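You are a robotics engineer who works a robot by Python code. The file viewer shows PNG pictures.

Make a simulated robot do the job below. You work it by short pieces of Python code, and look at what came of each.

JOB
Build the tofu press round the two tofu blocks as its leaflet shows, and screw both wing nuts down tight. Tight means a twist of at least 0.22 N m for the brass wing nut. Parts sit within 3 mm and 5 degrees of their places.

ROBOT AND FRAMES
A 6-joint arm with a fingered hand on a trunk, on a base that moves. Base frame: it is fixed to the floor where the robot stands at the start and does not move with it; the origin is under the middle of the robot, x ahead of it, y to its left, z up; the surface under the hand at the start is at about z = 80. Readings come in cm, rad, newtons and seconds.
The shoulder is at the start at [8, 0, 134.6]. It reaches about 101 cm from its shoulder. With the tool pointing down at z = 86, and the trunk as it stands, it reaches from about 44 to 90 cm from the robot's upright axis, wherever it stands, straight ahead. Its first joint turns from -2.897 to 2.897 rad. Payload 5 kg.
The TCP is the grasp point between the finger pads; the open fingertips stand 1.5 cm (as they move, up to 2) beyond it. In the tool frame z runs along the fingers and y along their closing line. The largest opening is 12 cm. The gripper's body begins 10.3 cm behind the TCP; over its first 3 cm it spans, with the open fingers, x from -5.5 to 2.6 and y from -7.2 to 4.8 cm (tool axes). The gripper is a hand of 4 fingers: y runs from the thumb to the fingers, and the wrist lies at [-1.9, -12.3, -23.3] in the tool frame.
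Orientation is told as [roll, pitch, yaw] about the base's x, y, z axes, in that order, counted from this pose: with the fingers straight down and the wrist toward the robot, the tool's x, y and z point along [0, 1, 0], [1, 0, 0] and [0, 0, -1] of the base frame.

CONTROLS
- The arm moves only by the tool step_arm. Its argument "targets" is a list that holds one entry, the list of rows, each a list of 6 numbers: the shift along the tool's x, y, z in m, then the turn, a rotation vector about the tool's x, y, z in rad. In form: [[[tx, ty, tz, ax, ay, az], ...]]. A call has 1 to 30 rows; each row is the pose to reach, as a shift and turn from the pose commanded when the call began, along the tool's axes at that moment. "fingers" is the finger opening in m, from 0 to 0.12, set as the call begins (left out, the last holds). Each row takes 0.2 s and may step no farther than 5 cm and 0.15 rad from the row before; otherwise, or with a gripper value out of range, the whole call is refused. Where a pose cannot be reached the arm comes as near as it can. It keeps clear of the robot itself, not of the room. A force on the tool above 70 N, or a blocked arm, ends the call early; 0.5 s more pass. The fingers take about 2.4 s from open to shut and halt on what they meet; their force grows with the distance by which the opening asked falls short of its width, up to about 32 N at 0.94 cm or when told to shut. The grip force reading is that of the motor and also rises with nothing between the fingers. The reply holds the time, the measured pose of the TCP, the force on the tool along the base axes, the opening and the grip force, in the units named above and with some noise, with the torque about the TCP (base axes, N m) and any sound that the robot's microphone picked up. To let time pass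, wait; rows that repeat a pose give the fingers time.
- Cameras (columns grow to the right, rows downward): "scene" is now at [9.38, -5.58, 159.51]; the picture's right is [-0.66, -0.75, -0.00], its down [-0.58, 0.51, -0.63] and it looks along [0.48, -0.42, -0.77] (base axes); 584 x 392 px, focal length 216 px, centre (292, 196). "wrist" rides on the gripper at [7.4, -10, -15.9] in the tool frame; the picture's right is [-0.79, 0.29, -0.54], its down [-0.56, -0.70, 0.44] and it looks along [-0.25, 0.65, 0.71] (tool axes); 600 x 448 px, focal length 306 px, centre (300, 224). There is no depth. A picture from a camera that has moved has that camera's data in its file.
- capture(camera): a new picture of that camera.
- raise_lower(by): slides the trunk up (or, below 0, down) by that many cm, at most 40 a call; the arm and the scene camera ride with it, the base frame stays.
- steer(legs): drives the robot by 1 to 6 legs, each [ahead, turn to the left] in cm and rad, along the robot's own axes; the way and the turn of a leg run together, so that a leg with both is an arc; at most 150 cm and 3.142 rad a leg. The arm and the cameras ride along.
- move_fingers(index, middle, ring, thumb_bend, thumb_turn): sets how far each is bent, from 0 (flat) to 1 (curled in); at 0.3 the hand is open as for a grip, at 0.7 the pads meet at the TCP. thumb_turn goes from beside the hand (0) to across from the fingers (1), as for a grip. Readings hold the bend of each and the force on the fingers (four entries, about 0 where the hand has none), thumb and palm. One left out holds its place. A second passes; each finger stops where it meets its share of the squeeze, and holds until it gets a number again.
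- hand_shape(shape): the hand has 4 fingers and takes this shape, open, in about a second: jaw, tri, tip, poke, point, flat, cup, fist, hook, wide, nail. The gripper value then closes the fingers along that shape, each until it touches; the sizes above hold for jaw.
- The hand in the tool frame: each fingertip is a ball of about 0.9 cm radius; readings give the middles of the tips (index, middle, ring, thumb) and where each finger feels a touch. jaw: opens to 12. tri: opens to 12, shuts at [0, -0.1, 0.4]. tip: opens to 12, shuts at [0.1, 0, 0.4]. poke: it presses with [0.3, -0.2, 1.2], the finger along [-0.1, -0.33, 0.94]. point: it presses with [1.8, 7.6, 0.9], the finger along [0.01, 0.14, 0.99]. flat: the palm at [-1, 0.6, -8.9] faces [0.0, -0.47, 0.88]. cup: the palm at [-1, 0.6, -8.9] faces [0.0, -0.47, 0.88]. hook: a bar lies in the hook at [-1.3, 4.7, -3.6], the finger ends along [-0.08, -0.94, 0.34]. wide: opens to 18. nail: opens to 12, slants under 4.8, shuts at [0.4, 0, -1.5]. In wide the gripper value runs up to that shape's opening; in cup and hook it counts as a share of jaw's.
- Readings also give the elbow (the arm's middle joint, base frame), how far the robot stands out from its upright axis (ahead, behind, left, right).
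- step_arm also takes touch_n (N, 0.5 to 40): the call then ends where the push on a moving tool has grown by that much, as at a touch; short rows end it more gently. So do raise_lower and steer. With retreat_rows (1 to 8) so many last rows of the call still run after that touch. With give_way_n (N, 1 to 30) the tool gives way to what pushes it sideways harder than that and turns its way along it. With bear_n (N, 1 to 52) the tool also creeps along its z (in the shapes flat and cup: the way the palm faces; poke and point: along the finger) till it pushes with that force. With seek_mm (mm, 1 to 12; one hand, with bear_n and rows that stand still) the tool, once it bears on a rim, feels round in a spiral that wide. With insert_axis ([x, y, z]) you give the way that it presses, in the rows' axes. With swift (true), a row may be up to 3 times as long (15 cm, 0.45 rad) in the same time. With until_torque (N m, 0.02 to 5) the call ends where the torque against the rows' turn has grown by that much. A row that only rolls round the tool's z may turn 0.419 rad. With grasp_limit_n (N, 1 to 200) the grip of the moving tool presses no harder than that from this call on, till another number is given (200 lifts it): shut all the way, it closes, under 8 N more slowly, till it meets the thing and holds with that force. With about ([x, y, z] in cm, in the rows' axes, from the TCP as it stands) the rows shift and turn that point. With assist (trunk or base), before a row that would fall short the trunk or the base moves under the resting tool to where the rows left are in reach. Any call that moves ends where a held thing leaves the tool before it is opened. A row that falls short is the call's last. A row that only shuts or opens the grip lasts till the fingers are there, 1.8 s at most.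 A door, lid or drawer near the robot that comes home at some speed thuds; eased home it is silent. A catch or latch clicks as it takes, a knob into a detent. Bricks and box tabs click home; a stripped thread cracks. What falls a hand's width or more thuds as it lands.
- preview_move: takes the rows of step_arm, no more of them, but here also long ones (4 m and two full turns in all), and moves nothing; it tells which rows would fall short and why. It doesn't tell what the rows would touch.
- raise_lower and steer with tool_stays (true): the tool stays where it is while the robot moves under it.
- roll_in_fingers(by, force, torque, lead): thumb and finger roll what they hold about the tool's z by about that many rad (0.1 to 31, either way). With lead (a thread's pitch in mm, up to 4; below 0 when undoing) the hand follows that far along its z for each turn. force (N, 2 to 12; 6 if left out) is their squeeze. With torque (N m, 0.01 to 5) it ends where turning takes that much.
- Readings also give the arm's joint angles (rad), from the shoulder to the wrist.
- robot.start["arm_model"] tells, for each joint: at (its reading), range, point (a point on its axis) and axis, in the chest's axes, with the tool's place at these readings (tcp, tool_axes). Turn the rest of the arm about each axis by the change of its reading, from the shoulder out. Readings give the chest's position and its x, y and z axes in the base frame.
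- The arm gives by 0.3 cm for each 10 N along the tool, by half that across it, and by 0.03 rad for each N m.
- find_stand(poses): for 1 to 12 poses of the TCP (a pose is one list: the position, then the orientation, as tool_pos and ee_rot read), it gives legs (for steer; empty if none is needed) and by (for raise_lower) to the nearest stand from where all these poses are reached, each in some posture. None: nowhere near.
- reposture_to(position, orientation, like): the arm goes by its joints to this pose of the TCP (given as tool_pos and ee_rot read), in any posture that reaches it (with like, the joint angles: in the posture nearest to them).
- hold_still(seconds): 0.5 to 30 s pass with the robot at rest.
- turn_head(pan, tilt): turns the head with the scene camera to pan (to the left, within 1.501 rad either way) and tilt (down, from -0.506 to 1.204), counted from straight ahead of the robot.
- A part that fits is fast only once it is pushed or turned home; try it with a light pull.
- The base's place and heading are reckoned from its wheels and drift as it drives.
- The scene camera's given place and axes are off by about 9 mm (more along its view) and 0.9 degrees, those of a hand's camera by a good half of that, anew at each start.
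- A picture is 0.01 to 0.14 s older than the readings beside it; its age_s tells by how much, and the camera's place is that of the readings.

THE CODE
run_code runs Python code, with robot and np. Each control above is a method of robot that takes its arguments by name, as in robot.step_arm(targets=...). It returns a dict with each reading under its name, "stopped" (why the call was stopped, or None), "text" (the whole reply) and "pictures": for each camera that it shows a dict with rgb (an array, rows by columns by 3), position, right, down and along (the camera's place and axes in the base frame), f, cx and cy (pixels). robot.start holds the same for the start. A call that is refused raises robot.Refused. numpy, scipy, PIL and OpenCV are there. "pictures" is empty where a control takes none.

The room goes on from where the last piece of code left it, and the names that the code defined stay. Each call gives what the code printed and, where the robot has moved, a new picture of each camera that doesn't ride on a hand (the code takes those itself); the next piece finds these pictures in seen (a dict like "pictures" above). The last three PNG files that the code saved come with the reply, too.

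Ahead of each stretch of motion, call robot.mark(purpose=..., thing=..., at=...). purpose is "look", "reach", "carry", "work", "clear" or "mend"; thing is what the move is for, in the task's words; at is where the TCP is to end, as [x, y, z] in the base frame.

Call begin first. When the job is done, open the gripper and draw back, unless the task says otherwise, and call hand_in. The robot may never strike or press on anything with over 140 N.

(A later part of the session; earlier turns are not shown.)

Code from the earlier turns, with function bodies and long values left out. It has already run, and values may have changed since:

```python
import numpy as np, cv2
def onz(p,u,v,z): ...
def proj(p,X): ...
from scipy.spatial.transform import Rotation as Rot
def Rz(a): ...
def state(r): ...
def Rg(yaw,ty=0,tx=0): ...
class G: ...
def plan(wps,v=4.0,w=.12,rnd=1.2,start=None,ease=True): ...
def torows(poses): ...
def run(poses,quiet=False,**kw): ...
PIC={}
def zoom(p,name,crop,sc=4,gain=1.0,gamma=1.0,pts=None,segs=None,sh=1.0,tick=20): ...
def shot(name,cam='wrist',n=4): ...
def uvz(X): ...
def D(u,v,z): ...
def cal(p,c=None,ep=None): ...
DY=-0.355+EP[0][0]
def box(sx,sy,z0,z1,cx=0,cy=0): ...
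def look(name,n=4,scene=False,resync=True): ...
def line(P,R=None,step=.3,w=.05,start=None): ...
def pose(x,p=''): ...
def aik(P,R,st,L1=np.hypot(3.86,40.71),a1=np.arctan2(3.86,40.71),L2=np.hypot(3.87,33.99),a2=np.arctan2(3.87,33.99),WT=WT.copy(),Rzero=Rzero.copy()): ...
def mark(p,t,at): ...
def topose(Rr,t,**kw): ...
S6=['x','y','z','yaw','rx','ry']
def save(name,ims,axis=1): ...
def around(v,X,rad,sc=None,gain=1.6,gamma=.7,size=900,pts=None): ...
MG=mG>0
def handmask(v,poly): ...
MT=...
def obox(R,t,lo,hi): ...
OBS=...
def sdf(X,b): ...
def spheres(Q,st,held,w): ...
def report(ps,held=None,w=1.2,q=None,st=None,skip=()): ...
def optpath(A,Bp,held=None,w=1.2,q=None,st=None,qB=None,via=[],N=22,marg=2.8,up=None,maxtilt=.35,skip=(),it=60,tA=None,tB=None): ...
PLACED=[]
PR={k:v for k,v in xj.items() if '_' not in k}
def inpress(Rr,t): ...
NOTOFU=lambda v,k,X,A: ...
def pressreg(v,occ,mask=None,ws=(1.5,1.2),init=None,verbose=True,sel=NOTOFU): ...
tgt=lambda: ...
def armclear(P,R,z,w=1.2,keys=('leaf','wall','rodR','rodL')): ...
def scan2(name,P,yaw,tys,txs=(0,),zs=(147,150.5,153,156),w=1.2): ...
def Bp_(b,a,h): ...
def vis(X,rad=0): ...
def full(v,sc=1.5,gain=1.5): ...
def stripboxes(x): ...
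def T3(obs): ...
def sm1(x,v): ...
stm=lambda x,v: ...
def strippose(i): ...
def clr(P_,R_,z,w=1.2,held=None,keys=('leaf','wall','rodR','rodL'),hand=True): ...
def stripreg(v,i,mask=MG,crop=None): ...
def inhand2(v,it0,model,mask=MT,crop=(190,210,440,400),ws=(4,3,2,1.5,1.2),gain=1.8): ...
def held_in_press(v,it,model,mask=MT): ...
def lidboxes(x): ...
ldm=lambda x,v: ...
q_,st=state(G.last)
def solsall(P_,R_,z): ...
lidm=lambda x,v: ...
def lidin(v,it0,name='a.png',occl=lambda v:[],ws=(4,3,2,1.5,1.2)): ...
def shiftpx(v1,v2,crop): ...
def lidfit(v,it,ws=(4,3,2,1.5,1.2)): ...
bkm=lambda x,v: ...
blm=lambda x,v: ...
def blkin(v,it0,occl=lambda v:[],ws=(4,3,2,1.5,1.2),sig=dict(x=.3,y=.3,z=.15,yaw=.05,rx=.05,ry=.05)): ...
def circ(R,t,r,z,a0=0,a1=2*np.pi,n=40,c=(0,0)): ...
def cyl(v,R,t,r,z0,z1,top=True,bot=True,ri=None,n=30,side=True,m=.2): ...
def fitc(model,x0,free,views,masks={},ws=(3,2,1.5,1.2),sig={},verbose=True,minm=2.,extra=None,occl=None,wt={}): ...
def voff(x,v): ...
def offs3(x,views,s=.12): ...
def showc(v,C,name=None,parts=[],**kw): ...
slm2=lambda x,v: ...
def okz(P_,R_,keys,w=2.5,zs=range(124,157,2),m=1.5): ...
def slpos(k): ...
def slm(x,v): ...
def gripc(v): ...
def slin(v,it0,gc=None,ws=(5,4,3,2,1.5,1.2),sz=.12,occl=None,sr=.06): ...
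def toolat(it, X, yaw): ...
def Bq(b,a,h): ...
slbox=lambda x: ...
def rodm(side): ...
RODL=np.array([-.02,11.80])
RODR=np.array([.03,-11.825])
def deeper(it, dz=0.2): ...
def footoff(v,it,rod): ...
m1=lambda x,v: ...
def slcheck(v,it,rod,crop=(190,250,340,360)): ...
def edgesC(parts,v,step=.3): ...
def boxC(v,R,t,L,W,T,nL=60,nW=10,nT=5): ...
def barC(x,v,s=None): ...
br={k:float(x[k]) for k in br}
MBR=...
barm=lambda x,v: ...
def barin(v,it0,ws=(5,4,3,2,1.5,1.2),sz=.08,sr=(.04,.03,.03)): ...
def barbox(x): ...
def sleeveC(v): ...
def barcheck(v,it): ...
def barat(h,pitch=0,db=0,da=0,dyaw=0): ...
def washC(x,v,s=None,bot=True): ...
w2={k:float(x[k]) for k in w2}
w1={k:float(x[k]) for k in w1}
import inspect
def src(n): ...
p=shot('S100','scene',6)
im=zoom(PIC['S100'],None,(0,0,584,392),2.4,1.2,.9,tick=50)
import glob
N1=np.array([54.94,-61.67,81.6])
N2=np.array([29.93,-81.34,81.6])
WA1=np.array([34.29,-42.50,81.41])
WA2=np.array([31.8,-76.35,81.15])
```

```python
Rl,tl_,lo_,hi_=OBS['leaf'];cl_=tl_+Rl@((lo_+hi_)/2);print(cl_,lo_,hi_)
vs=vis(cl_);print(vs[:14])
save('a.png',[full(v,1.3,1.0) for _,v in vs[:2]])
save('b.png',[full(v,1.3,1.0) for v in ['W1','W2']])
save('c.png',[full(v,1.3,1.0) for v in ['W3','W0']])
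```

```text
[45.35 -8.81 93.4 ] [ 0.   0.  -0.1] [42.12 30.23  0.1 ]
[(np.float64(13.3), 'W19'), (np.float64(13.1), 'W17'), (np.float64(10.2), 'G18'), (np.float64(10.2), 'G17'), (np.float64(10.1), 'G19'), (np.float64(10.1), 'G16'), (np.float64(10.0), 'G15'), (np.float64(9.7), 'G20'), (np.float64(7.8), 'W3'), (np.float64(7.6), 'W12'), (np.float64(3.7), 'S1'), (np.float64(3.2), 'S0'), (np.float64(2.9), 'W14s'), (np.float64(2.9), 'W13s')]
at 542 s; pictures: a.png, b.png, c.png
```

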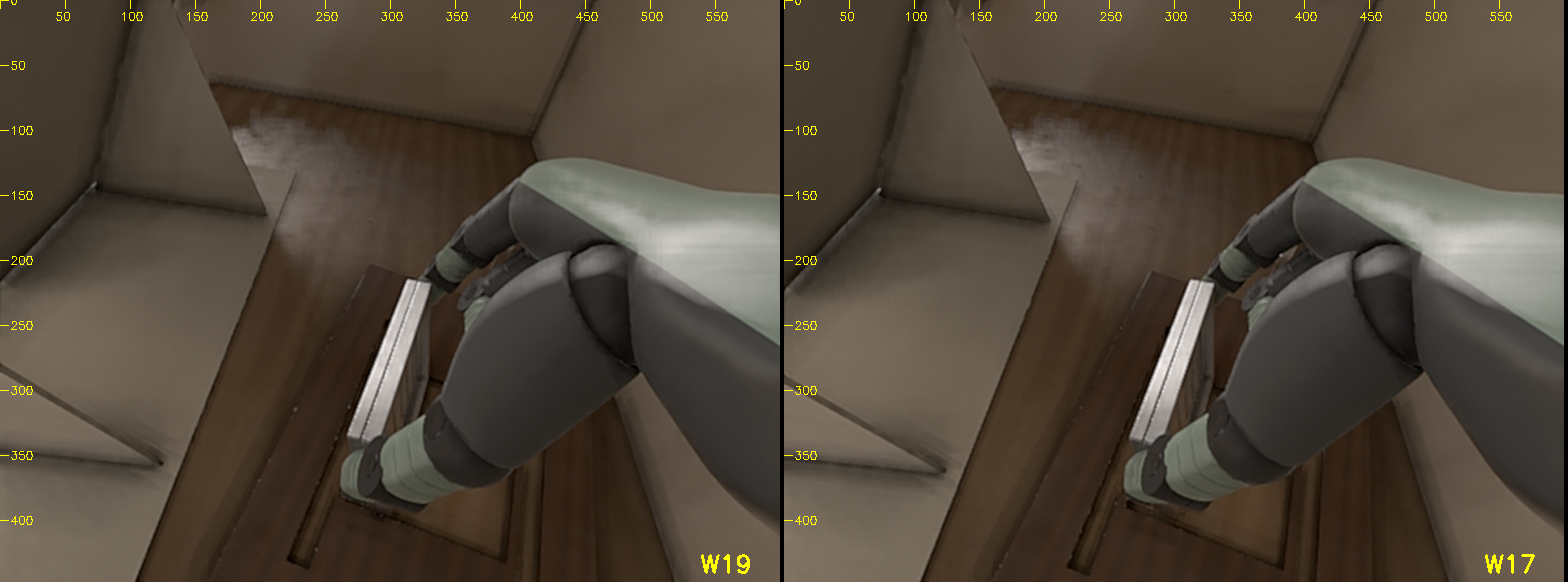

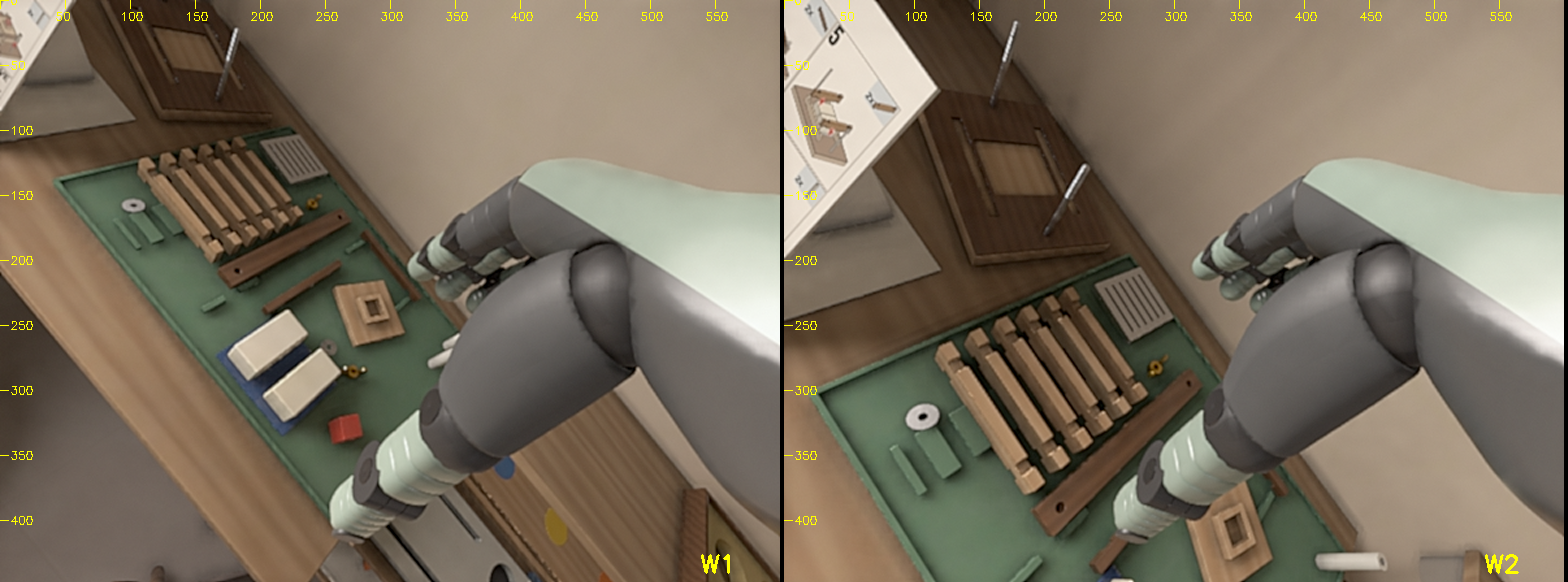

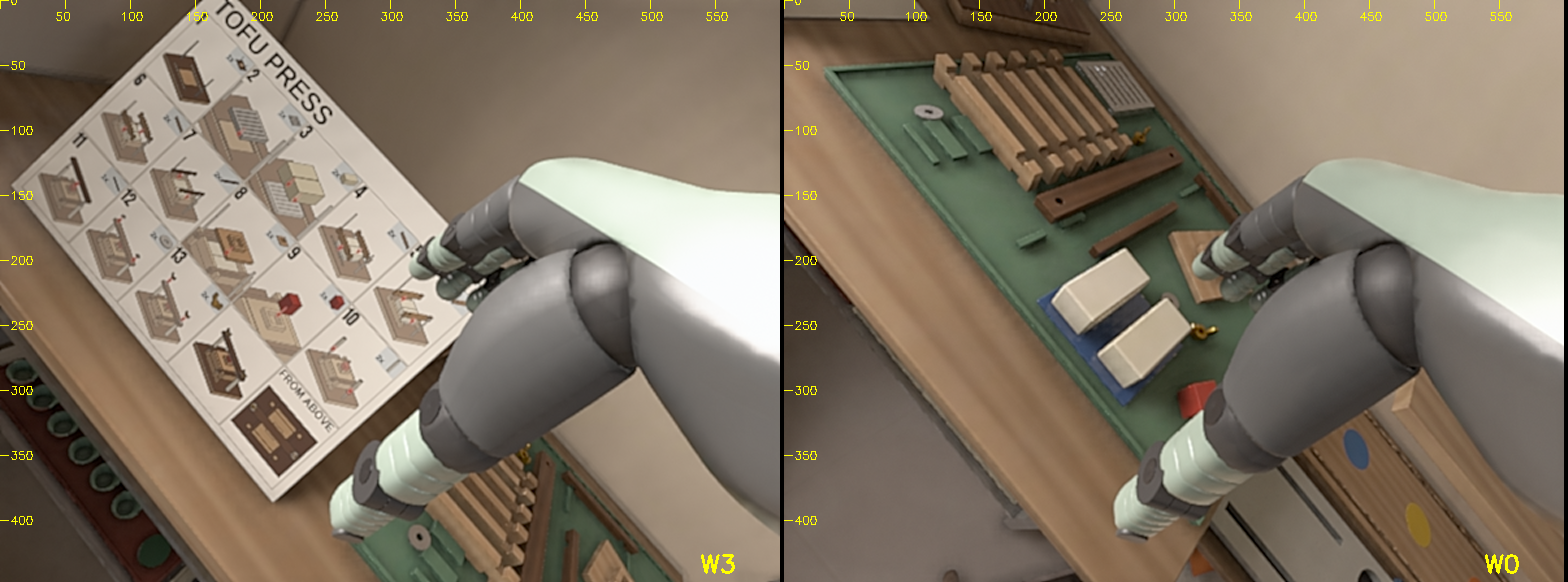

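```python
print(w1);print(w2);print(st, state(G.last))
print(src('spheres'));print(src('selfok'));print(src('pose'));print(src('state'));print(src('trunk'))
print(type(PLACED),len(PLACED));print(br)
save('a.png',[around(v,WA2,2.2,size=450) for v in ['G69','G70','G29','G30']])
save('b.png',[around(v,WA1,3,size=450) for v in ['G29','G37','G43','G89']])
```

```text
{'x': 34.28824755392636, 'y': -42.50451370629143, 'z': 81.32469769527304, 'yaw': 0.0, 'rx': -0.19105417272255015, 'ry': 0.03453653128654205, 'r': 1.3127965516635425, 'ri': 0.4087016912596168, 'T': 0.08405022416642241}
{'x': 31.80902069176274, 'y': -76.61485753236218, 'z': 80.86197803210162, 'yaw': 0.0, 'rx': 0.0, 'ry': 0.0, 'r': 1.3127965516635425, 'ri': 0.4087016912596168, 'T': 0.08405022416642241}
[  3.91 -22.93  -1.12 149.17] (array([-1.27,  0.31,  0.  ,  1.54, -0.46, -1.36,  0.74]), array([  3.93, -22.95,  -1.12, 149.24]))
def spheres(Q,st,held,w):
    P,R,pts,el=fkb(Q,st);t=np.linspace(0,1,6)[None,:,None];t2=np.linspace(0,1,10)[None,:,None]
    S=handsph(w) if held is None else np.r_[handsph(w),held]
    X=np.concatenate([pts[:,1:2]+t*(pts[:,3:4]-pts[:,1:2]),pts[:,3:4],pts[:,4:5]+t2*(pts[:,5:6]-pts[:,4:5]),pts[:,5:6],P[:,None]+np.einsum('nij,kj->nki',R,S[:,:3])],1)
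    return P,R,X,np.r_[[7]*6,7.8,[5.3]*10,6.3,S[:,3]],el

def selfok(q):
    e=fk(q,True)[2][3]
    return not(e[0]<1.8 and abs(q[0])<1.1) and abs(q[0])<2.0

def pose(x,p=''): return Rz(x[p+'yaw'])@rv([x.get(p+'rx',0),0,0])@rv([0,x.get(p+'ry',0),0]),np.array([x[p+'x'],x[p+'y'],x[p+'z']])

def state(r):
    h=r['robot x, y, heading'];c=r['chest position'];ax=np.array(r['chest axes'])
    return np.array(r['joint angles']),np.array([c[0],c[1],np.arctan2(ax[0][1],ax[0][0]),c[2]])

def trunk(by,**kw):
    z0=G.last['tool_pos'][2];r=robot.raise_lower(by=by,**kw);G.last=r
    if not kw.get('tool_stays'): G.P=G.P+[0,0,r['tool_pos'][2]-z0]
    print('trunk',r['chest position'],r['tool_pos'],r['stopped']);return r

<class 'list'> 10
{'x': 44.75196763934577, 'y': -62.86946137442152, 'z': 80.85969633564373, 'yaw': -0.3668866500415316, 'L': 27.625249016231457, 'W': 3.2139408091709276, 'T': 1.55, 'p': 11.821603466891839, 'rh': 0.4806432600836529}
at 542 s; pictures: a.png, b.png
```

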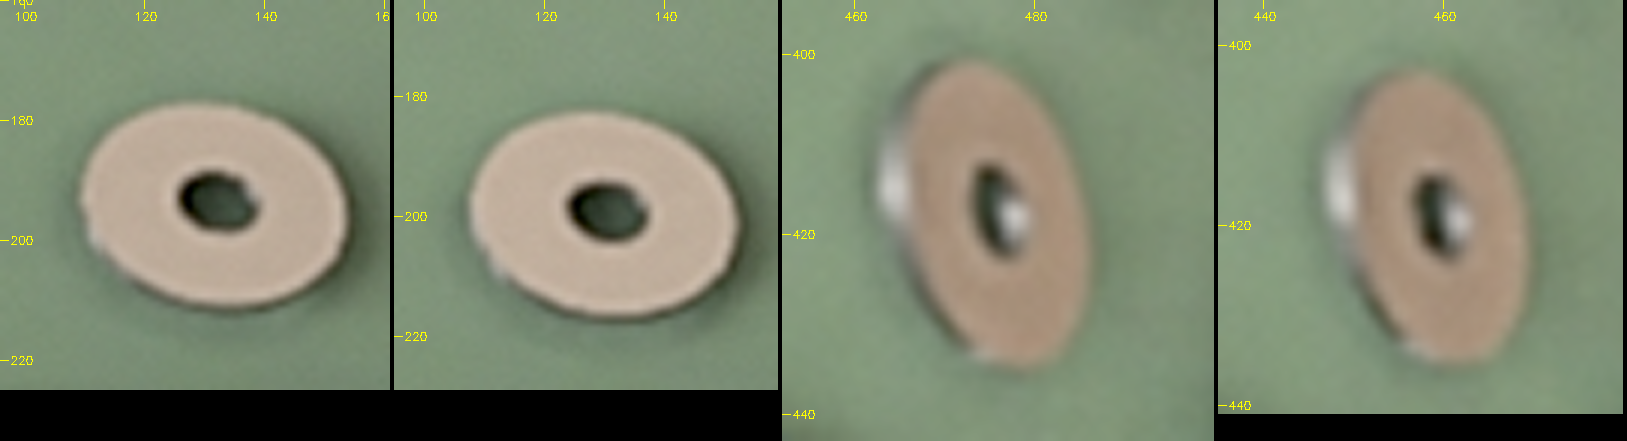

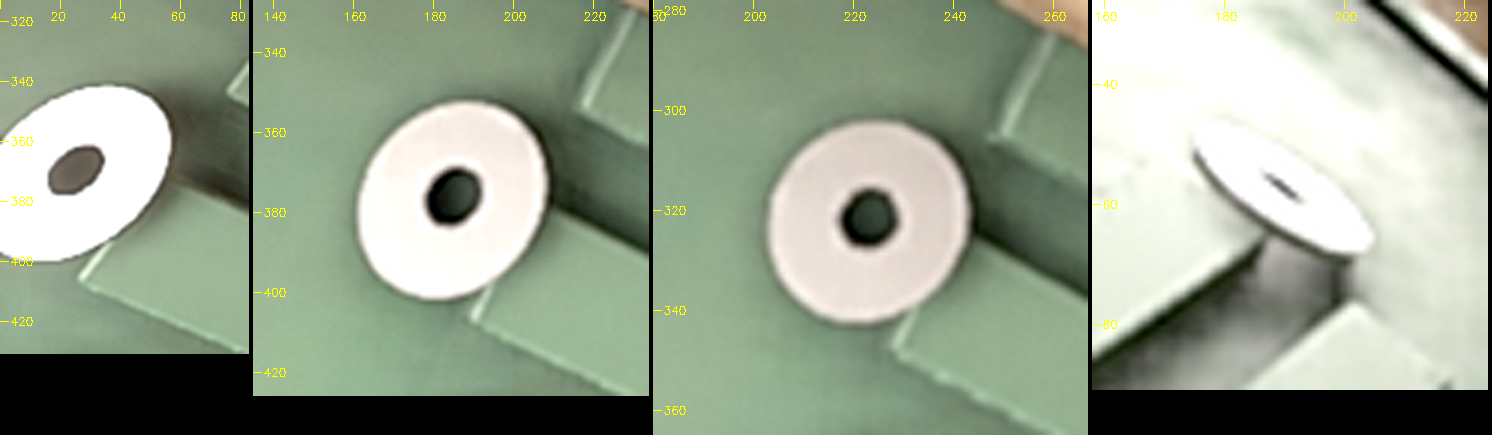

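```python
st=state(G.last)[1]
OBS['bar']=obox(OBS['stack'][0],OBS['stack'][1],[-1.6,-13.9,0],[1.6,13.9,11.5])
G.reg=pose(PR)
print(OBS['stack'],pose(PR))
def okq(P_,R_,z,keys=('leaf','wall','shelfR','shelfU'),w=3.,m=1.2):
    s=np.r_[st[:3],z]
    for q in aik(P_,R_,s):
        if q[5]<-.2 and abs(q[4])<1.75 and .38<q[3]<2.5 and abs(q[5])<1.98 and abs(q[6])<2.95:
            _,_,X,rad,el=spheres(np.array([q]),s,None,w)
            c=min((sdf(X,OBS[k])-rad).min() for k in keys)
            if c>m and (el[0,0]>1.9 or abs(q[0])>1.2): return q
    return None
ys=np.arange(-3.14,3.15,.157)
tg={'w2':WA2+[0,0,0],'w1':WA1,'n1':N1+[0,0,.5],'n2':N2+[0,0,.5],'rodR11':Bq(*RODR,11.6),'rodR14':Bq(*RODR,14.5),'rodL11':Bq(*RODL,11.6),'rodL13':Bq(*RODL,13),'rodL14':Bq(*RODL,14.8)}
print('       '+''.join('%-5.1f'%y for y in ys[::5]))
for z in (149.2,152.5,155.5):
    print('trunk',z)
    for k,X in tg.items(): print('%-7s'%k+''.join('#' if okq(X,Rg(y),z) is not None else '.' for y in ys))
```

```text
(array([[ 0.82,  0.57,  0.  ],
       [-0.57,  0.82, -0.  ],
       [-0.  ,  0.  ,  1.  ]]), array([ 67.78, -28.65,  82.78]), array([-5.4, -5.4,  0. ]), array([5.4, 5.4, 6.2])) (array([[ 0.82,  0.57,  0.  ],
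       [-0.57,  0.82,  0.  ],
       [ 0.  ,  0.  ,  1.  ]]), array([ 67.79, -28.71,  82.74]))
       -3.1 -2.4 -1.6 -0.8 0.0  0.8  1.6  2.4  3.1  
trunk 149.2
w2     ##########################.............##
w1     .........#..............#######..........
n1     .....######################..............
n2     ########################................#
rodR11 ........########################.........
rodR14 .........######################..........
rodL11 ...........###################...........
rodL13 ...........###################...........
rodL14 ...........###################...........
trunk 152.5
w2     .########################................
w1     .........#..............########.........
n1     ......####################...............
n2     ..#####################..................
rodR11 .......###########################.......
rodR14 ........#########################........
rodL11 ............#################............
rodL13 ............#################............
rodL14 ...........###################...........
trunk 155.5
w2     ..#####################..................
w1     .#.......#.........##...############.....
n1     .......#################.................
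n2     ...##################....................
rodR11 ...###############################.......
rodR14 .#.....###########################.......
rodL11 .............###############.............
rodL13 .............################............
rodL14 ............#################............
at 542 s; pictures: none, as the robot has not moved
```

```python
def ortho(v,c,rad,z,px=40,gain=1.3):
    cam=cal(PIC[v]);g=np.arange(-rad,rad,1/px);U_,V_=np.meshgrid(-g,-g,indexing='ij');u0,v0,_=uvz(c)
    Q=Rz(DY);X=np.stack([u0+U_,v0+V_,np.full(U_.shape,z)],-1)@Q.T
    uv=proj(cam,X).astype(np.float32)-.5
    f=PIC[v].get('rgbf',PIC[v]['rgb']).astype(np.float32)
    im=np.clip(cv2.remap(f,uv[...,0],uv[...,1],cv2.INTER_CUBIC)*gain,0,255).astype(np.uint8)
    for k in range(int(np.ceil(u0-rad)),int(u0+rad)+1):
        y=int((u0+rad-k)*px);cv2.line(im,(0,y),(8,y),(255,255,0),1);cv2.putText(im,str(k),(10,y+4),0,.38,(255,255,0),1)
    for k in range(int(np.ceil(v0-rad)),int(v0+rad)+1):
        x=int((v0+rad-k)*px);cv2.line(im,(x,0),(x,8),(255,255,0),1);cv2.putText(im,str(k),(x-12,20),0,.38,(255,255,0),1)
    return im
print(D(*uvz(WA2)),WA2,uvz(WA2),uvz(N2))
save('a.png',[ortho('G69',WA2+[-.5,-1.5,0],8,80.9,45),ortho('G43',WA1,8,81.4,45)])
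w2b=dict(w2);w2b.update(T=.28,x=31.8,y=-76.35,z=80.87)
vv=['G69','G70','G29','G30']
w2b=fitc(lambda x,v:washC(x,v,bot=False),w2b,['x','y','z','r','ri'],vv,{},ws=(3,2,1.5))
save('b.png',[showc(v,washC(w2b,v),sc=8) for v in vv])
```

```text
[ 31.8  -76.35  81.15] [ 31.8  -76.35  81.15] [ 57.37 -59.57  81.15] [ 57.45 -64.9   81.6 ]
x=31.804(0.031) y=-76.590(0.032) z=80.634(0.049) r=1.329(0.022) ri=0.402(0.028) {'G69': (52, 0.12), 'G70': (52, 0.7), 'G29': (50, 0.65), 'G30': (42, 0.42)}
at 542 s; pictures: a.png
```

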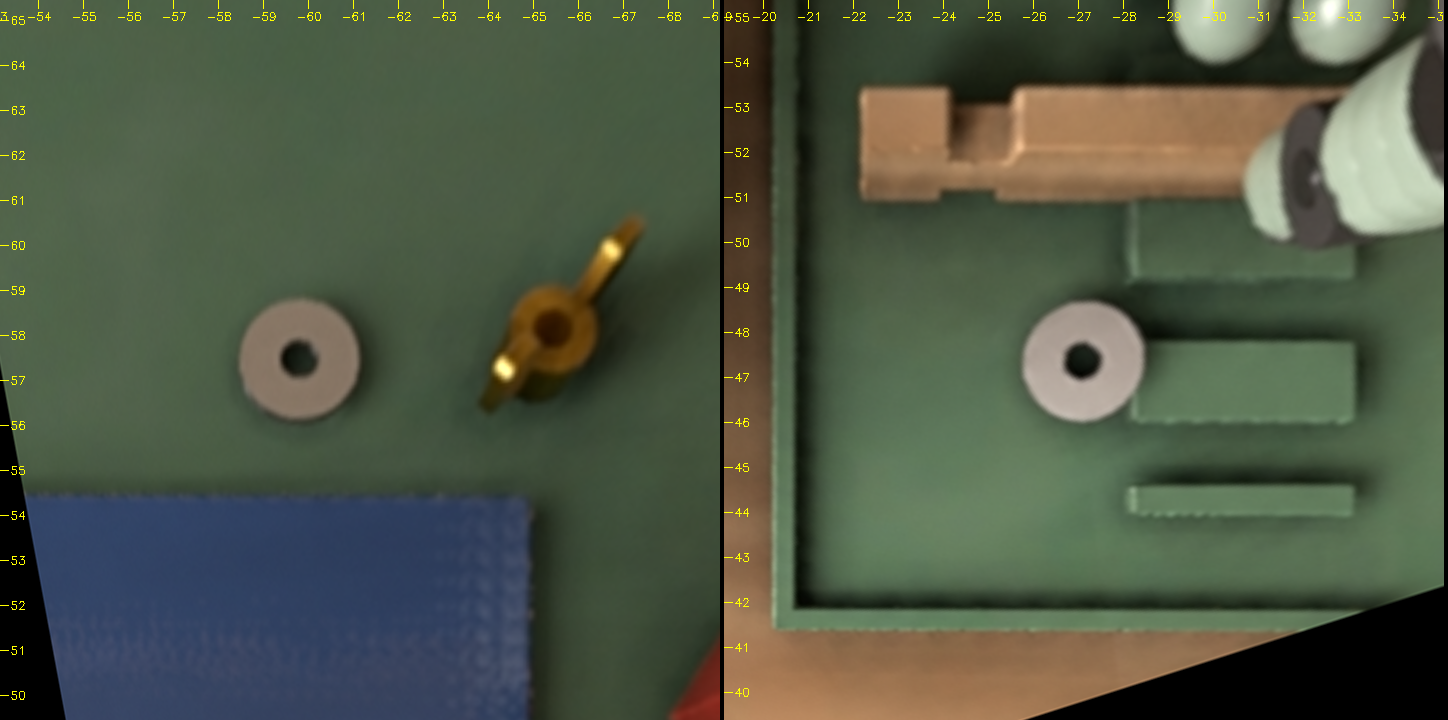

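```python
WA2=np.array([31.8,-76.45,81.1])
A0=(G.P+[0,0,3.2],G.R);HB=(np.r_[WA2[:2],87.],Rg(-1.2))
ps=optpath(A0,HB,None,4.3,N=17,marg=2.8)
rel=[(G.P,G.R)]*2+[(G.P+[0,0,.5],G.R),(G.P+[0,0,1.6],G.R)]
path=rel+ps
print(report(path,None,4.3))
print(np.round([np.linalg.norm(a[0]-b[0]) for a,b in zip(path[:-1],path[1:])],1));print(np.round([p[0] for p in path],1))
print(robot.preview_move(targets=[torows(path)])['text'][:400])
```

```text
opt cost 38.2 pen 0.07
rows 21 mdq 0.09 q4min 1.54 |q6|max 1.46 {'stack': '3.6(row0,hand0)', 'rodR': '2.7(row7,hand0)', 'leaf': '2.2(row0,arm)', 'socket': '2.5(row0,hand0)', 'block': '0.6(row0,hand0)', 'bar': '0.2(row2,hand0)'} qend [-0.02  0.05  0.    1.68 -0.07 -1.09  0.11]
True
[0.  0.5 1.1 1.6 3.8 3.7 3.7 3.7 3.7 3.8 3.9 4.  4.1 4.2 4.2 4.3 4.3 4.4 4.4 4.4]
[[ 67.9 -28.8  94.1]
 [ 67.9 -28.8  94.1]
 [ 67.9 -28.8  94.6]
 [ 67.9 -28.8  95.7]
 [ 67.9 -28.8  97.3]
 [ 67.9 -32.6  97.9]
 [ 67.6 -36.3  98.4]
 [ 67.  -39.9  98.7]
 [ 65.9 -43.4  98.7]
 [ 64.3 -46.6  98.4]
 [ 62.3 -49.8  97.9]
 [ 60.  -52.8  97.2]
 [ 57.4 -55.7  96.3]
 [ 54.6 -58.5  95.3]
 [ 51.6 -61.2  94.3]
 [ 48.5 -63.8  93.1]
 [ 45.3 -66.4  92. ]
 [ 42.  -69.   90.7]
 [ 38.6 -71.5  89.5]
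 [ 35.2 -74.   88.3]
 [ 31.8 -76.4  87. ]]
every row is in reach
fingertips at the last pose, as now bent (base frame): [[33.5, -77.8, 86.3], [31.3, -78.6, 86.2], [28.3, -77.0, 94.5], [30.8, -74.0, 86.4]]
at 542 s; pictures: scene
```

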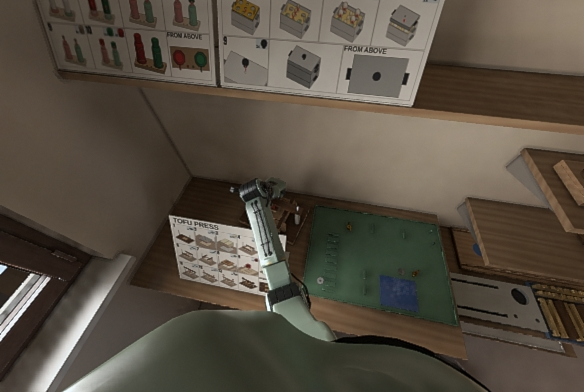

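```python
mark('clear','cross bar',A0[0])
r=run([(G.P,G.R)]*3+[(G.P+[0,0,.5],G.R),(G.P+[0,0,1.7],G.R),(G.P+[0,0,3.2],G.R)],fingers=.046)
look('G95');save('a.png',full('G95',2))
```

```text
t 544.6 pos [67.8, -28.81, 97.2] rot [-0.015, -0.018, -0.61] F [-0.6, 0.0, 0.2] M [0.0, -0.04, -0.04] w 4.72 ff [0.1, 0.1, 0.0, 0.1, 0.0, 0.0] q [-1.272, 0.321, 0.0, 1.616, -0.452, -1.442, 0.696] z 149.24
G95 cam [ 67.88 -28.86  97.22] [-0.0168, -0.0146, -0.6095] read [67.82, -28.82, 97.18] [-0.016, -0.018, -0.61] w 4.72 tips [[1.05, 3.22, 0.38], [-1.09, 3.25, 0.51], [-3.29, -0.79, -6.57], [0.09, -3.34, 0.3]] ff [0.0, 0.0, 0.0, 0.0, 0.1, 0.1] meanF [0.07, -0.04, -0.34] M [0.01, 0.01, -0.01]
at 545 s; pictures: scene, a.png
```

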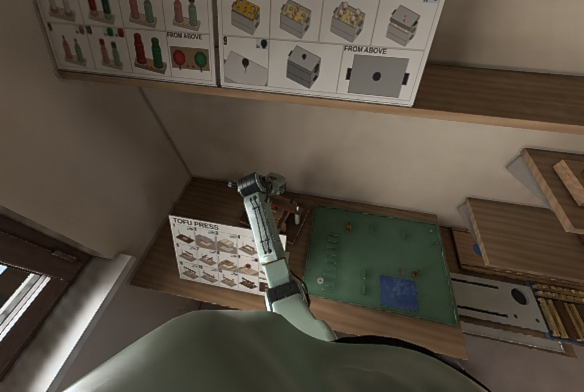

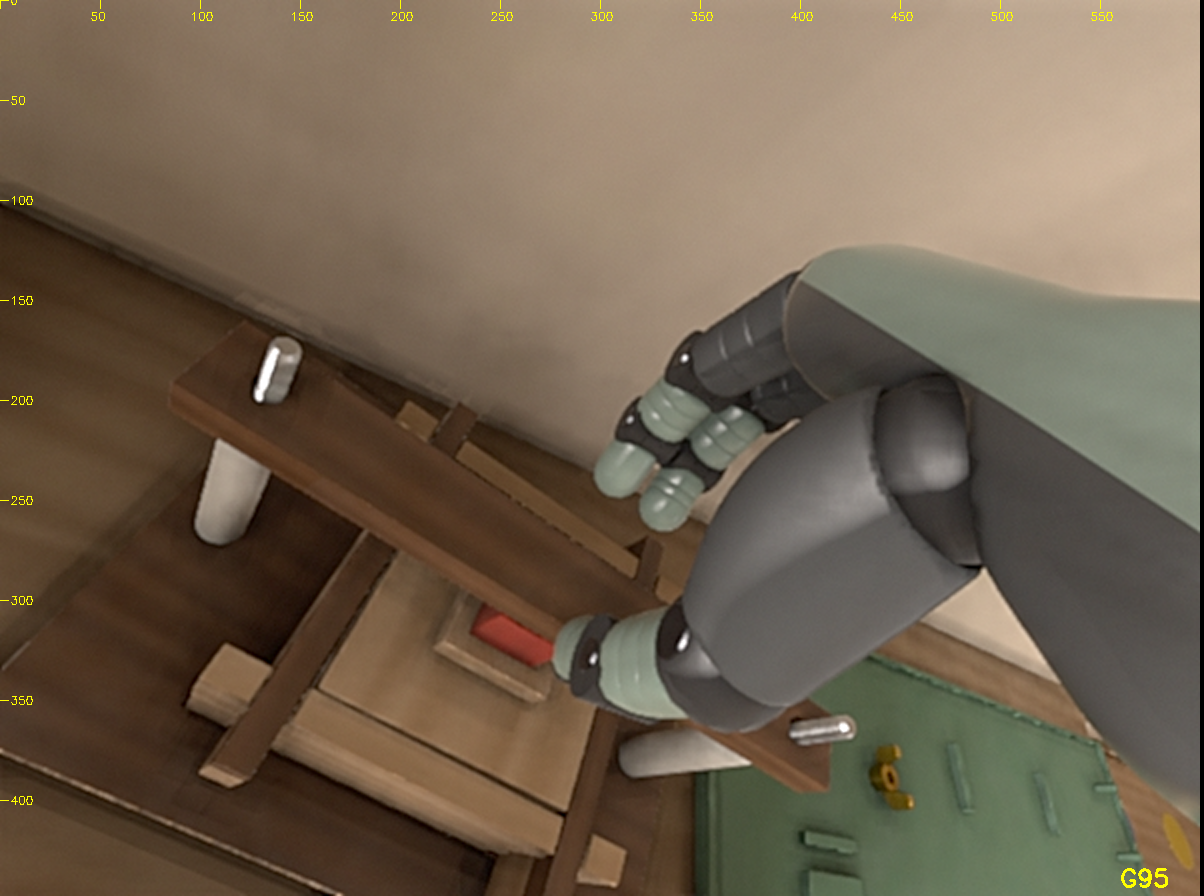

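```python
G.reg=pose(PR);Rb,tb=G.reg
xb=topose(Rb@Rz(np.pi/2),Bq(0,0,9.9));xb={**br,**xb}
xp=pressreg('G95',barbox(xb),MG|MT|MBR);print(G.regoff)
xb.update(topose(G.reg[0]@Rz(np.pi/2),Bq(0,0,9.9)))
xb=fitc(barm,xb,S6,['G95'],{'G95':MBR|MT},ws=(3,2,1.5,1.2),sig=dict(x=.04,y=.04,z=.3,yaw=.003,rx=.03,ry=.02))
Rr,t=inpress(*pose(xb));print(t,Rot.from_matrix(Rr@Rz(-np.pi/2)).as_rotvec()*10,'top at rods',t[2]+Rr[2,2]*br['T']+np.array([1,-1])*11.82*Rr[2,0])
def rodC(v,ba,h0=11.7,h1=13.83,r=.4,ch=.06,Rt=None):
    Rb,tb=Rt or G.reg;t=tb+Rb@[ba[0],ba[1],0]
    return np.vstack([cyl(v,Rb,t,r,h0,h1-ch,top=False,bot=False,n=10,m=.1),cyl(v,Rb,t,r-ch*.5,h0,h1-ch*.4,top='far',bot=False,side=False)])
C=np.vstack([barm(xb,'G95'),rodC('G95',RODL),rodC('G95',RODR)])
save('a.png',[showc('G95',C,crop=(70,140,190,290),sc=6),showc('G95',C,crop=(360,330,470,420),sc=7)])
```

```text
G95_x=-0.012(0.022) G95_y=-0.027(0.023) G95_z=-0.086(0.040) G95_i=-0.000(0.002) G95_j=-0.001(0.002) G95_k=-0.001(0.001) {'G95': (1380, 0.42)}
[-0.01 -0.03 -0.09]
x=67.788(0.034) y=-28.742(0.032) z=92.745(0.068) yaw=0.961(0.003) rx=0.017(0.017) ry=0.003(0.006) {'G95': (174, 0.35)}
[ 0.01  0.   10.1 ] [-0.03  0.18  0.  ] top at rods [11.61 11.69]
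at 545 s; pictures: a.png
```

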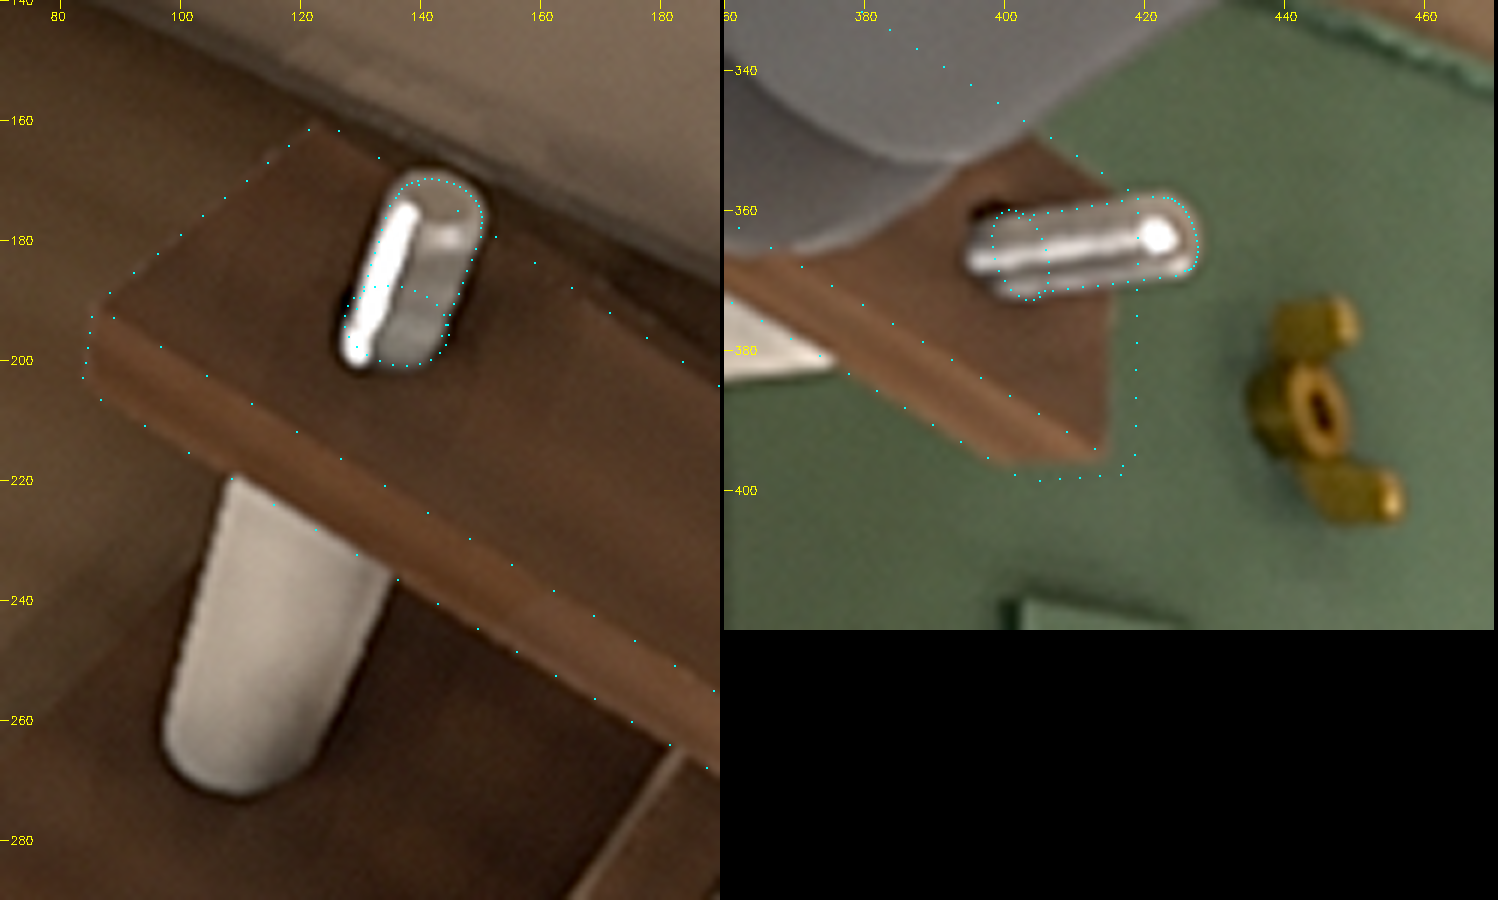

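```python
PLACED.append(('G95',0.,0.,9.9,np.pi/2,[box(br['L'],br['W'],0,br['T'])]))
G.reg=pose(PR)
HB=(np.r_[WA2[:2],86.5],Rg(-1.2))
ps=optpath((G.P,G.R),HB,None,4.6,N=17,marg=2.8)
path=plan(ps[1:],v=4.4,w=.13,rnd=.8)
assert report(path,None,4.6)
mark('reach','washer',HB[0]);r=run(path)
G.last=robot.hand_shape(shape='nail');print(G.last['text'])
look('G96');save('a.png',full('G96',2))
```

```text
opt cost 38.4 pen 0.00
rows 17 mdq 0.09 q4min 1.62 |q6|max 1.51 {'desk': '3.7(row16,hand0)', 'rodR': '2.4(row3,hand0)', 'block': '3.6(row0,hand0)', 'bar': '1.9(row0,hand0)'} qend [-0.02  0.05  0.    1.67 -0.07 -1.07  0.11]
t 548.9 pos [31.85, -76.62, 86.26] rot [0.014, 0.001, -1.201] F [0.1, -0.2, -0.4] M [0.0, 0.02, 0.03] w 4.72 ff [0.0, 0.1, 0.1, 0.0, 0.0, 0.0] q [-0.017, 0.045, 0.0, 1.665, -0.052, -1.066, 0.108] z 149.25
t: 549.8
tool_pos: [31.87, -76.61, 86.29]
ee_rot: [0.012, -0.001, -1.201]
contact_force: [0.4, 0.1, 0.2]
moment: [-0.02, -0.02, 0.0]
gripper_width: 11.15
finger_force: 0.1
shape: nail
bend: [0.31, 0.92, 0.95, 0.3, 0.97]
finger forces: [0.1, 0.1, 0.0, 0.1, 0.0, 0.0]
fingertips: [[0.12, 6.53, 0.38], [-1.2, -0.44, -5.33], [-3.29, -0.79, -6.57], [-0.06, -6.97, 0.22]]
joint angles: [-0.019, 0.044, 0.0, 1.667, -0.058, -1.065, 0.11]
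elbow: [9.96, -35.51, 108.93]
trunk travel left (down, up): [-77.1, 6.9]
robot x, y, heading: [4.14, -22.88, -1.125]
stands out: [68.1, 29.6, 33.8, 33.8]
chest position: [3.92, -22.95, 149.25]
chest axes: [[0.432, -0.9019, 0.0], [0.9019, 0.432, 0.0], [0.0, 0.0, 1.0]]
head pan, tilt: [0.949, 0.951]
stops so far: 2
G96 cam [ 31.8  -76.67  86.31] [0.0105, 0.0003, -1.2001] read [31.88, -76.61, 86.29] [0.012, -0.001, -1.201] w 11.6 tips [[0.03, 6.56, 0.43], [-1.19, -0.44, -5.55], [-3.29, -0.79, -6.57], [-0.06, -6.97, 0.22]] ff [0.0, 0.0, 0.0, 0.0, 0.1, 0.1] meanF [0.06, 0.17, -0.32] M [-0.02, -0.02, 0.04]
at 550 s; pictures: scene, a.png
```

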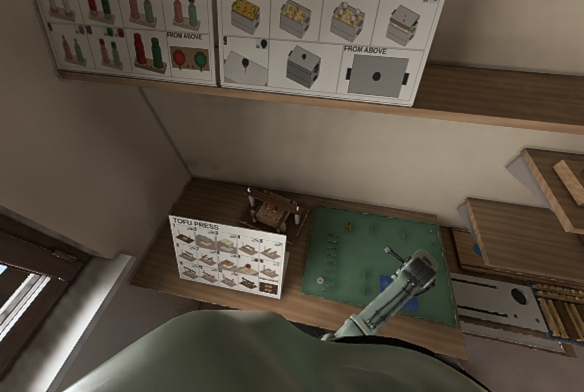

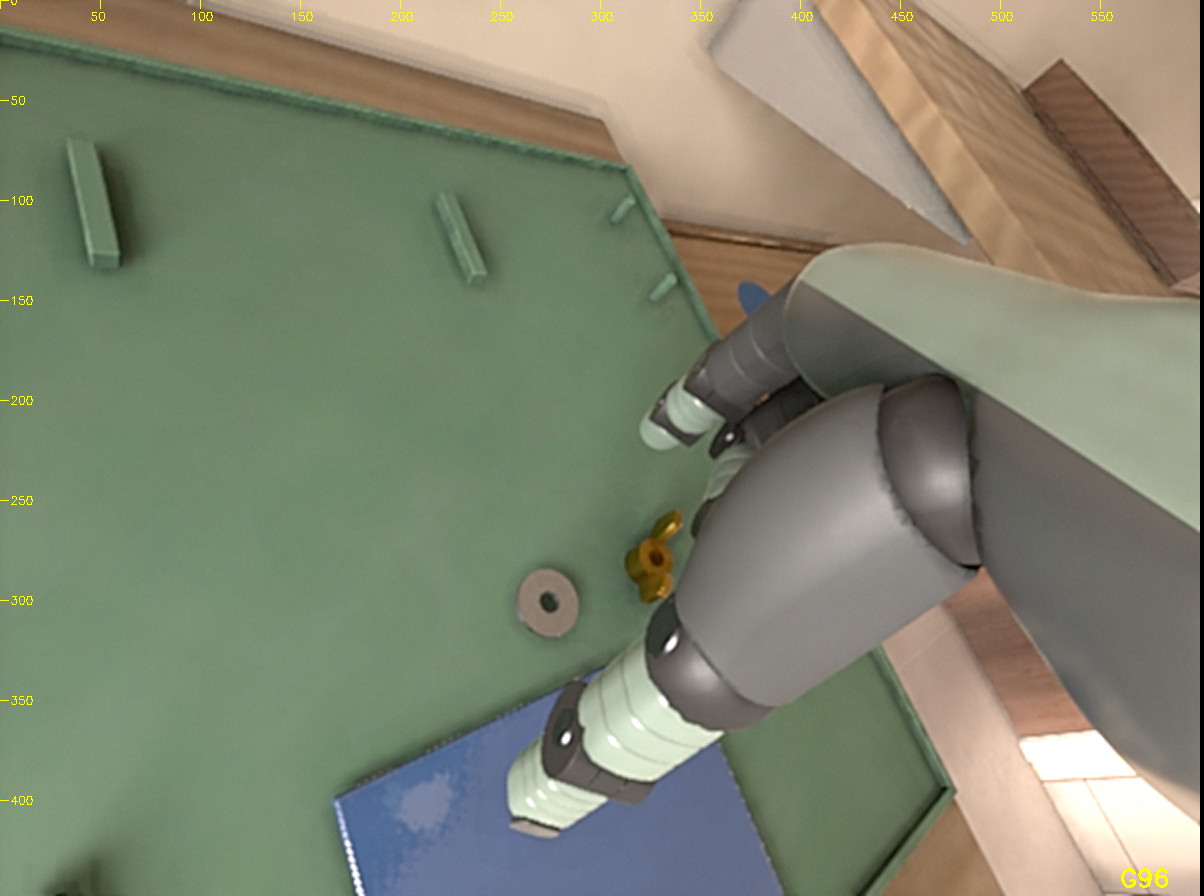

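```python
WS=dict(r=1.32,ri=.42,T=.25)
wm=lambda x,v:washC(x,v,WS,bot=False)
X=onz(cal(PIC['G96']),274,301.5,81.11);print(X)
x0=dict(x=X[0],y=X[1],z=80.86,yaw=0.,rx=0.,ry=0.)
x2=fitc(wm,x0,['x','y'],['G96'],{},ws=(3,2,1.5))
for v in ['G69','G70','G29','G30']: fitc(wm,x2,['x','y'],[v],{},ws=(3,2,1.5))
vv=['G96','G69','G70','G29','G30'];xx,ks,sg_=offs3({**x2,**WS},vv,.1)
xx=fitc(lambda x,v:washC(x,v,bot=False),xx,['x','y','z','r','ri']+ks,vv,{},ws=(3,2,1.5),sig=sg_)
save('a.png',showc('G96',washC(x2,'G96',WS),sc=10))
```

```text
[ 31.77 -76.5   81.11]
x=31.745(0.046) y=-76.582(0.046) {'G96': (51, 0.3)}
x=31.709(0.035) y=-76.537(0.032) {'G69': (52, 0.2)}
x=31.635(0.036) y=-76.503(0.035) {'G70': (52, 0.2)}
x=31.893(0.047) y=-76.405(0.058) {'G29': (52, 0.18)}
x=31.761(0.053) y=-76.640(0.061) {'G30': (52, 0.23)}
x=31.762(0.052) y=-76.589(0.081) z=80.772(0.105) r=1.313(0.016) ri=0.399(0.019) {'G96': (52, 0.12), 'G69': (52, 0.08), 'G70': (52, 0.08), 'G29': (52, 0.18), 'G30': (52, 0.2)}
at 550 s; pictures: a.png
```

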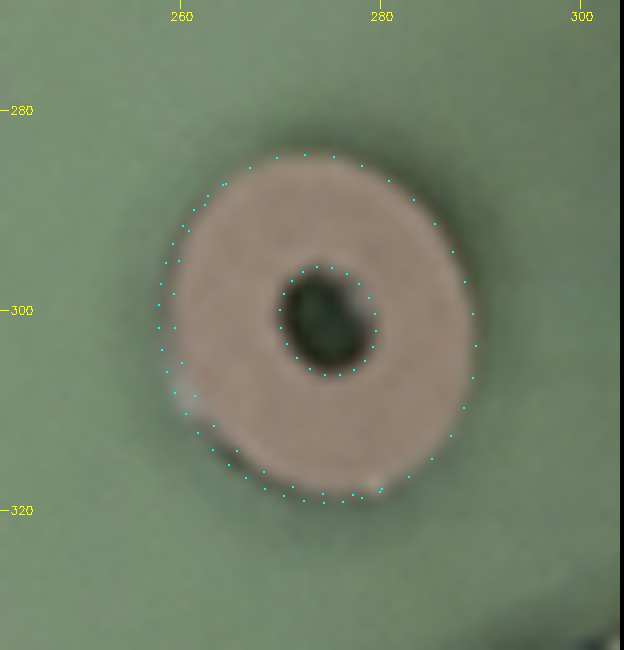

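```python
WA2=np.array([31.75,-76.57,80.86]);Rw=Rg(-1.2)
Pt=WA2+[0,0,2.3]-Rw@[.3,0,0]
mark('reach','washer',Pt)
r=run(line(Pt,Rw,step=.35),fingers=.036,grasp_limit_n=5)
look('G97');save('a.png',zoom(PIC['G97'],None,(180,160,440,420),4,1.4,.8))
```

```text
t 552.8 pos [31.35, -76.31, 83.0] rot [0.001, -0.001, -1.199] F [-1.2, -0.3, 0.9] M [-0.04, 0.0, 0.01] w 3.61 ff [0.0, 0.1, 0.1, 0.0, 0.0, 0.0] q [-0.019, 0.038, 0.0, 1.578, -0.068, -0.972, 0.115] z 149.24
G97 cam [ 31.52 -76.44  83.03] [0.0021, -0.0001, -1.1985] read [31.35, -76.33, 83.03] [0.001, -0.003, -1.199] w 3.57 tips [[0.32, 2.7, -1.37], [-1.24, -0.36, -5.51], [-3.29, -0.79, -6.57], [0.26, -2.77, -1.76]] ff [0.0, 0.1, 0.0, 0.0, 0.0, 0.0] meanF [0.11, -0.08, 0.28] M [0.01, 0.01, -0.03]
at 553 s; pictures: scene, a.png
```

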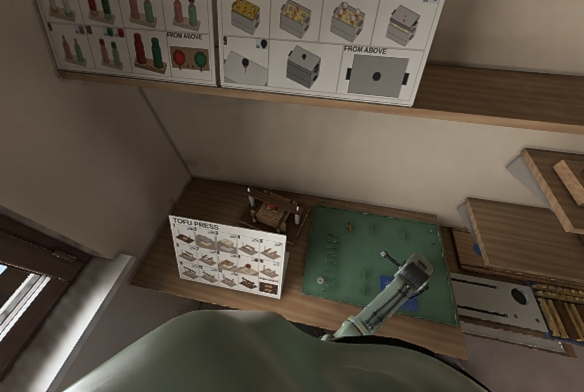

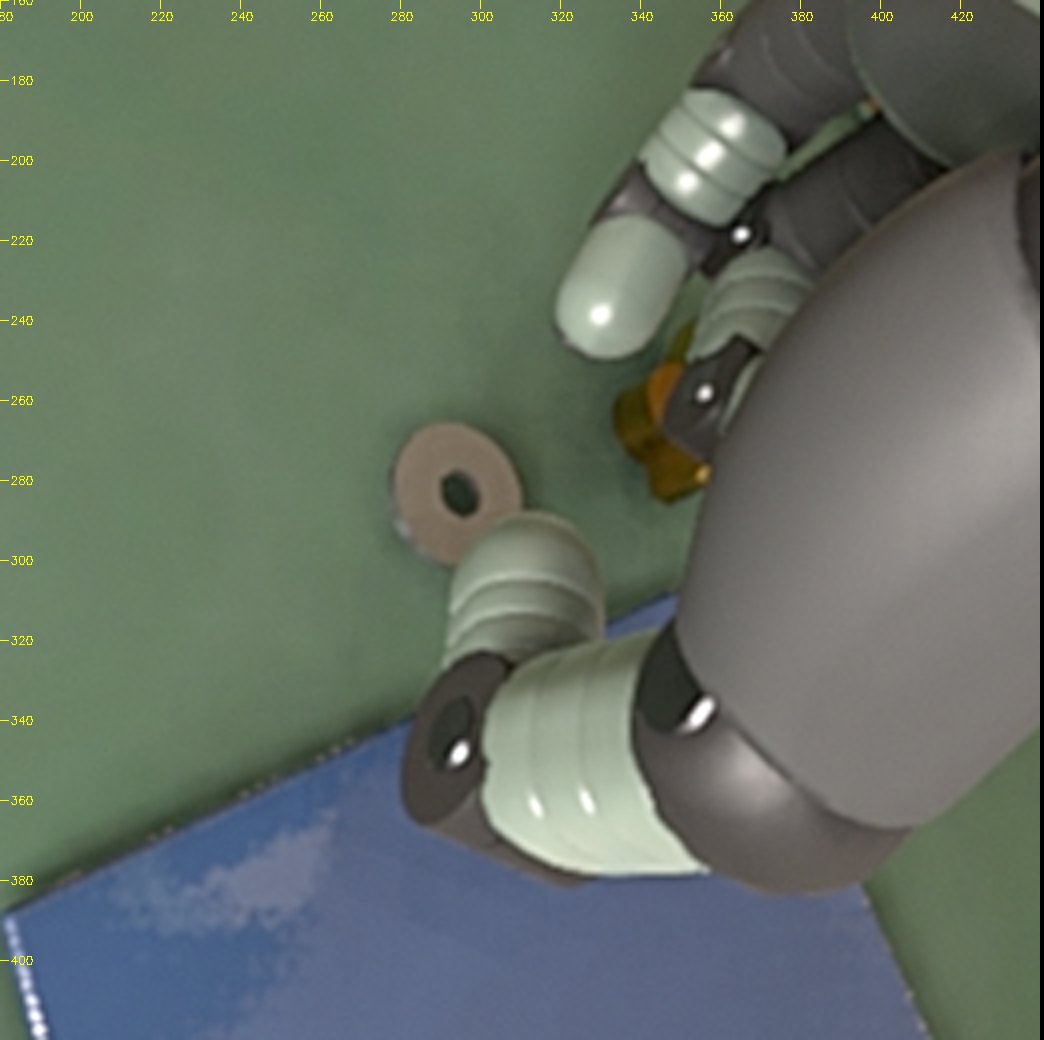

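```python
MN=handmask('G97',[(286,335),(291,300),(300,288),(315,284),(330,295),(340,315),(350,300),(352,270),(350,245),(352,222),(600,100),(600,448),(330,448),(330,388),(278,368),(276,340)])
x2=fitc(wm,x2,['x','y'],['G97'],{'G97':MN},ws=(3,2,1.5))
P,R=PIC['G97']['tool'];c=np.array([x2['x'],x2['y'],80.86]);print((c-P)@R, PIC['G97']['tips'])
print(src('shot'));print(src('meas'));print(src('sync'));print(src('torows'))
```

```text
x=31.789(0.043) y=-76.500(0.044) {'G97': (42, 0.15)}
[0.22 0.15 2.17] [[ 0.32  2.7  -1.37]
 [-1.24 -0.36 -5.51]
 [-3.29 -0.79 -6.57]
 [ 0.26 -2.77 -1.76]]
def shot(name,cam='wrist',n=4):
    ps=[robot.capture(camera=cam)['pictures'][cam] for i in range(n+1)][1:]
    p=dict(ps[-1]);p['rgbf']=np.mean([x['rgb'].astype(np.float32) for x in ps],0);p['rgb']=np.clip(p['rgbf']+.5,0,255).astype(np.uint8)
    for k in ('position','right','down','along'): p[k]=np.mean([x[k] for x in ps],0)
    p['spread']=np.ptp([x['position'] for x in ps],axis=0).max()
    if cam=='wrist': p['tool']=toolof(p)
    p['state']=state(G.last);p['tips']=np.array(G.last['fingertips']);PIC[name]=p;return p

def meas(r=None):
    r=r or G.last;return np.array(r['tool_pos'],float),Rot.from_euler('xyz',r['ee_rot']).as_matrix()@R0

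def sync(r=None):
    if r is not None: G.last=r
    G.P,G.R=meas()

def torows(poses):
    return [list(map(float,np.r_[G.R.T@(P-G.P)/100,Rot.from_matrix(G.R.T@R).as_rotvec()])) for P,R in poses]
at 553 s; pictures: none, as the robot has not moved
```

```python
Pt=G.P+G.R@[-.07,.15,1.75]
mark('reach','washer',Pt)
r=run(line(Pt,Rw,step=.5),touch_n=3)
r=run([(G.P,G.R)]*4,bear_n=3);print(r['text'])
```

```text
t 554.5 pos [31.39, -76.51, 81.35] rot [0.001, -0.001, -1.199] F [-0.3, 0.6, -0.5] M [0.01, 0.0, 0.01] w 3.57 ff [0.0, 0.0, 0.0, 0.0, 0.1, 0.1] q [-0.014, 0.044, 0.0, 1.52, -0.068, -0.92, 0.113] z 149.24
t 555.6 pos [31.26, -76.49, 80.86] rot [0.001, -0.003, -1.199] F [-0.6, 0.0, -1.1] M [0.0, 0.02, 0.05] w 3.57 ff [0.1, 0.1, 0.1, 0.0, 0.0, 0.0] q [-0.016, 0.045, 0.0, 1.504, -0.068, -0.904, 0.115] z 149.24
  >> mean force: [0.06, 0.0, -0.28]
t: 555.6
tool_pos: [31.26, -76.49, 80.86]
ee_rot: [0.001, -0.003, -1.199]
contact_force: [-0.6, 0.0, -1.1]
mean force: [0.06, 0.0, -0.28]
moment: [0.0, 0.02, 0.05]
gripper_width: 3.57
finger_force: 0.1
shape: nail
bend: [0.7, 0.93, 0.95, 0.48, 1.0]
finger forces: [0.1, 0.1, 0.1, 0.0, 0.0, 0.0]
fingertips: [[0.32, 2.7, -1.37], [-1.24, -0.36, -5.51], [-3.29, -0.79, -6.57], [0.26, -2.77, -1.76]]
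joint angles: [-0.016, 0.045, 0.0, 1.504, -0.068, -0.904, 0.115]
elbow: [10.18, -35.45, 108.77]
joints allow a turn about the tool's z of: [2.094, -2.094]
trunk travel left (down, up): [-77.1, 6.9]
robot x, y, heading: [4.14, -22.88, -1.125]
stands out: [67.9, 29.6, 33.8, 33.8]
chest position: [3.93, -22.96, 149.24]
chest axes: [[0.432, -0.9019, -0.0001], [0.9019, 0.432, 0.0], [0.0, 0.0, 1.0]]
head pan, tilt: [0.949, 0.951]
stops so far: 2
at 556 s; pictures: scene
```

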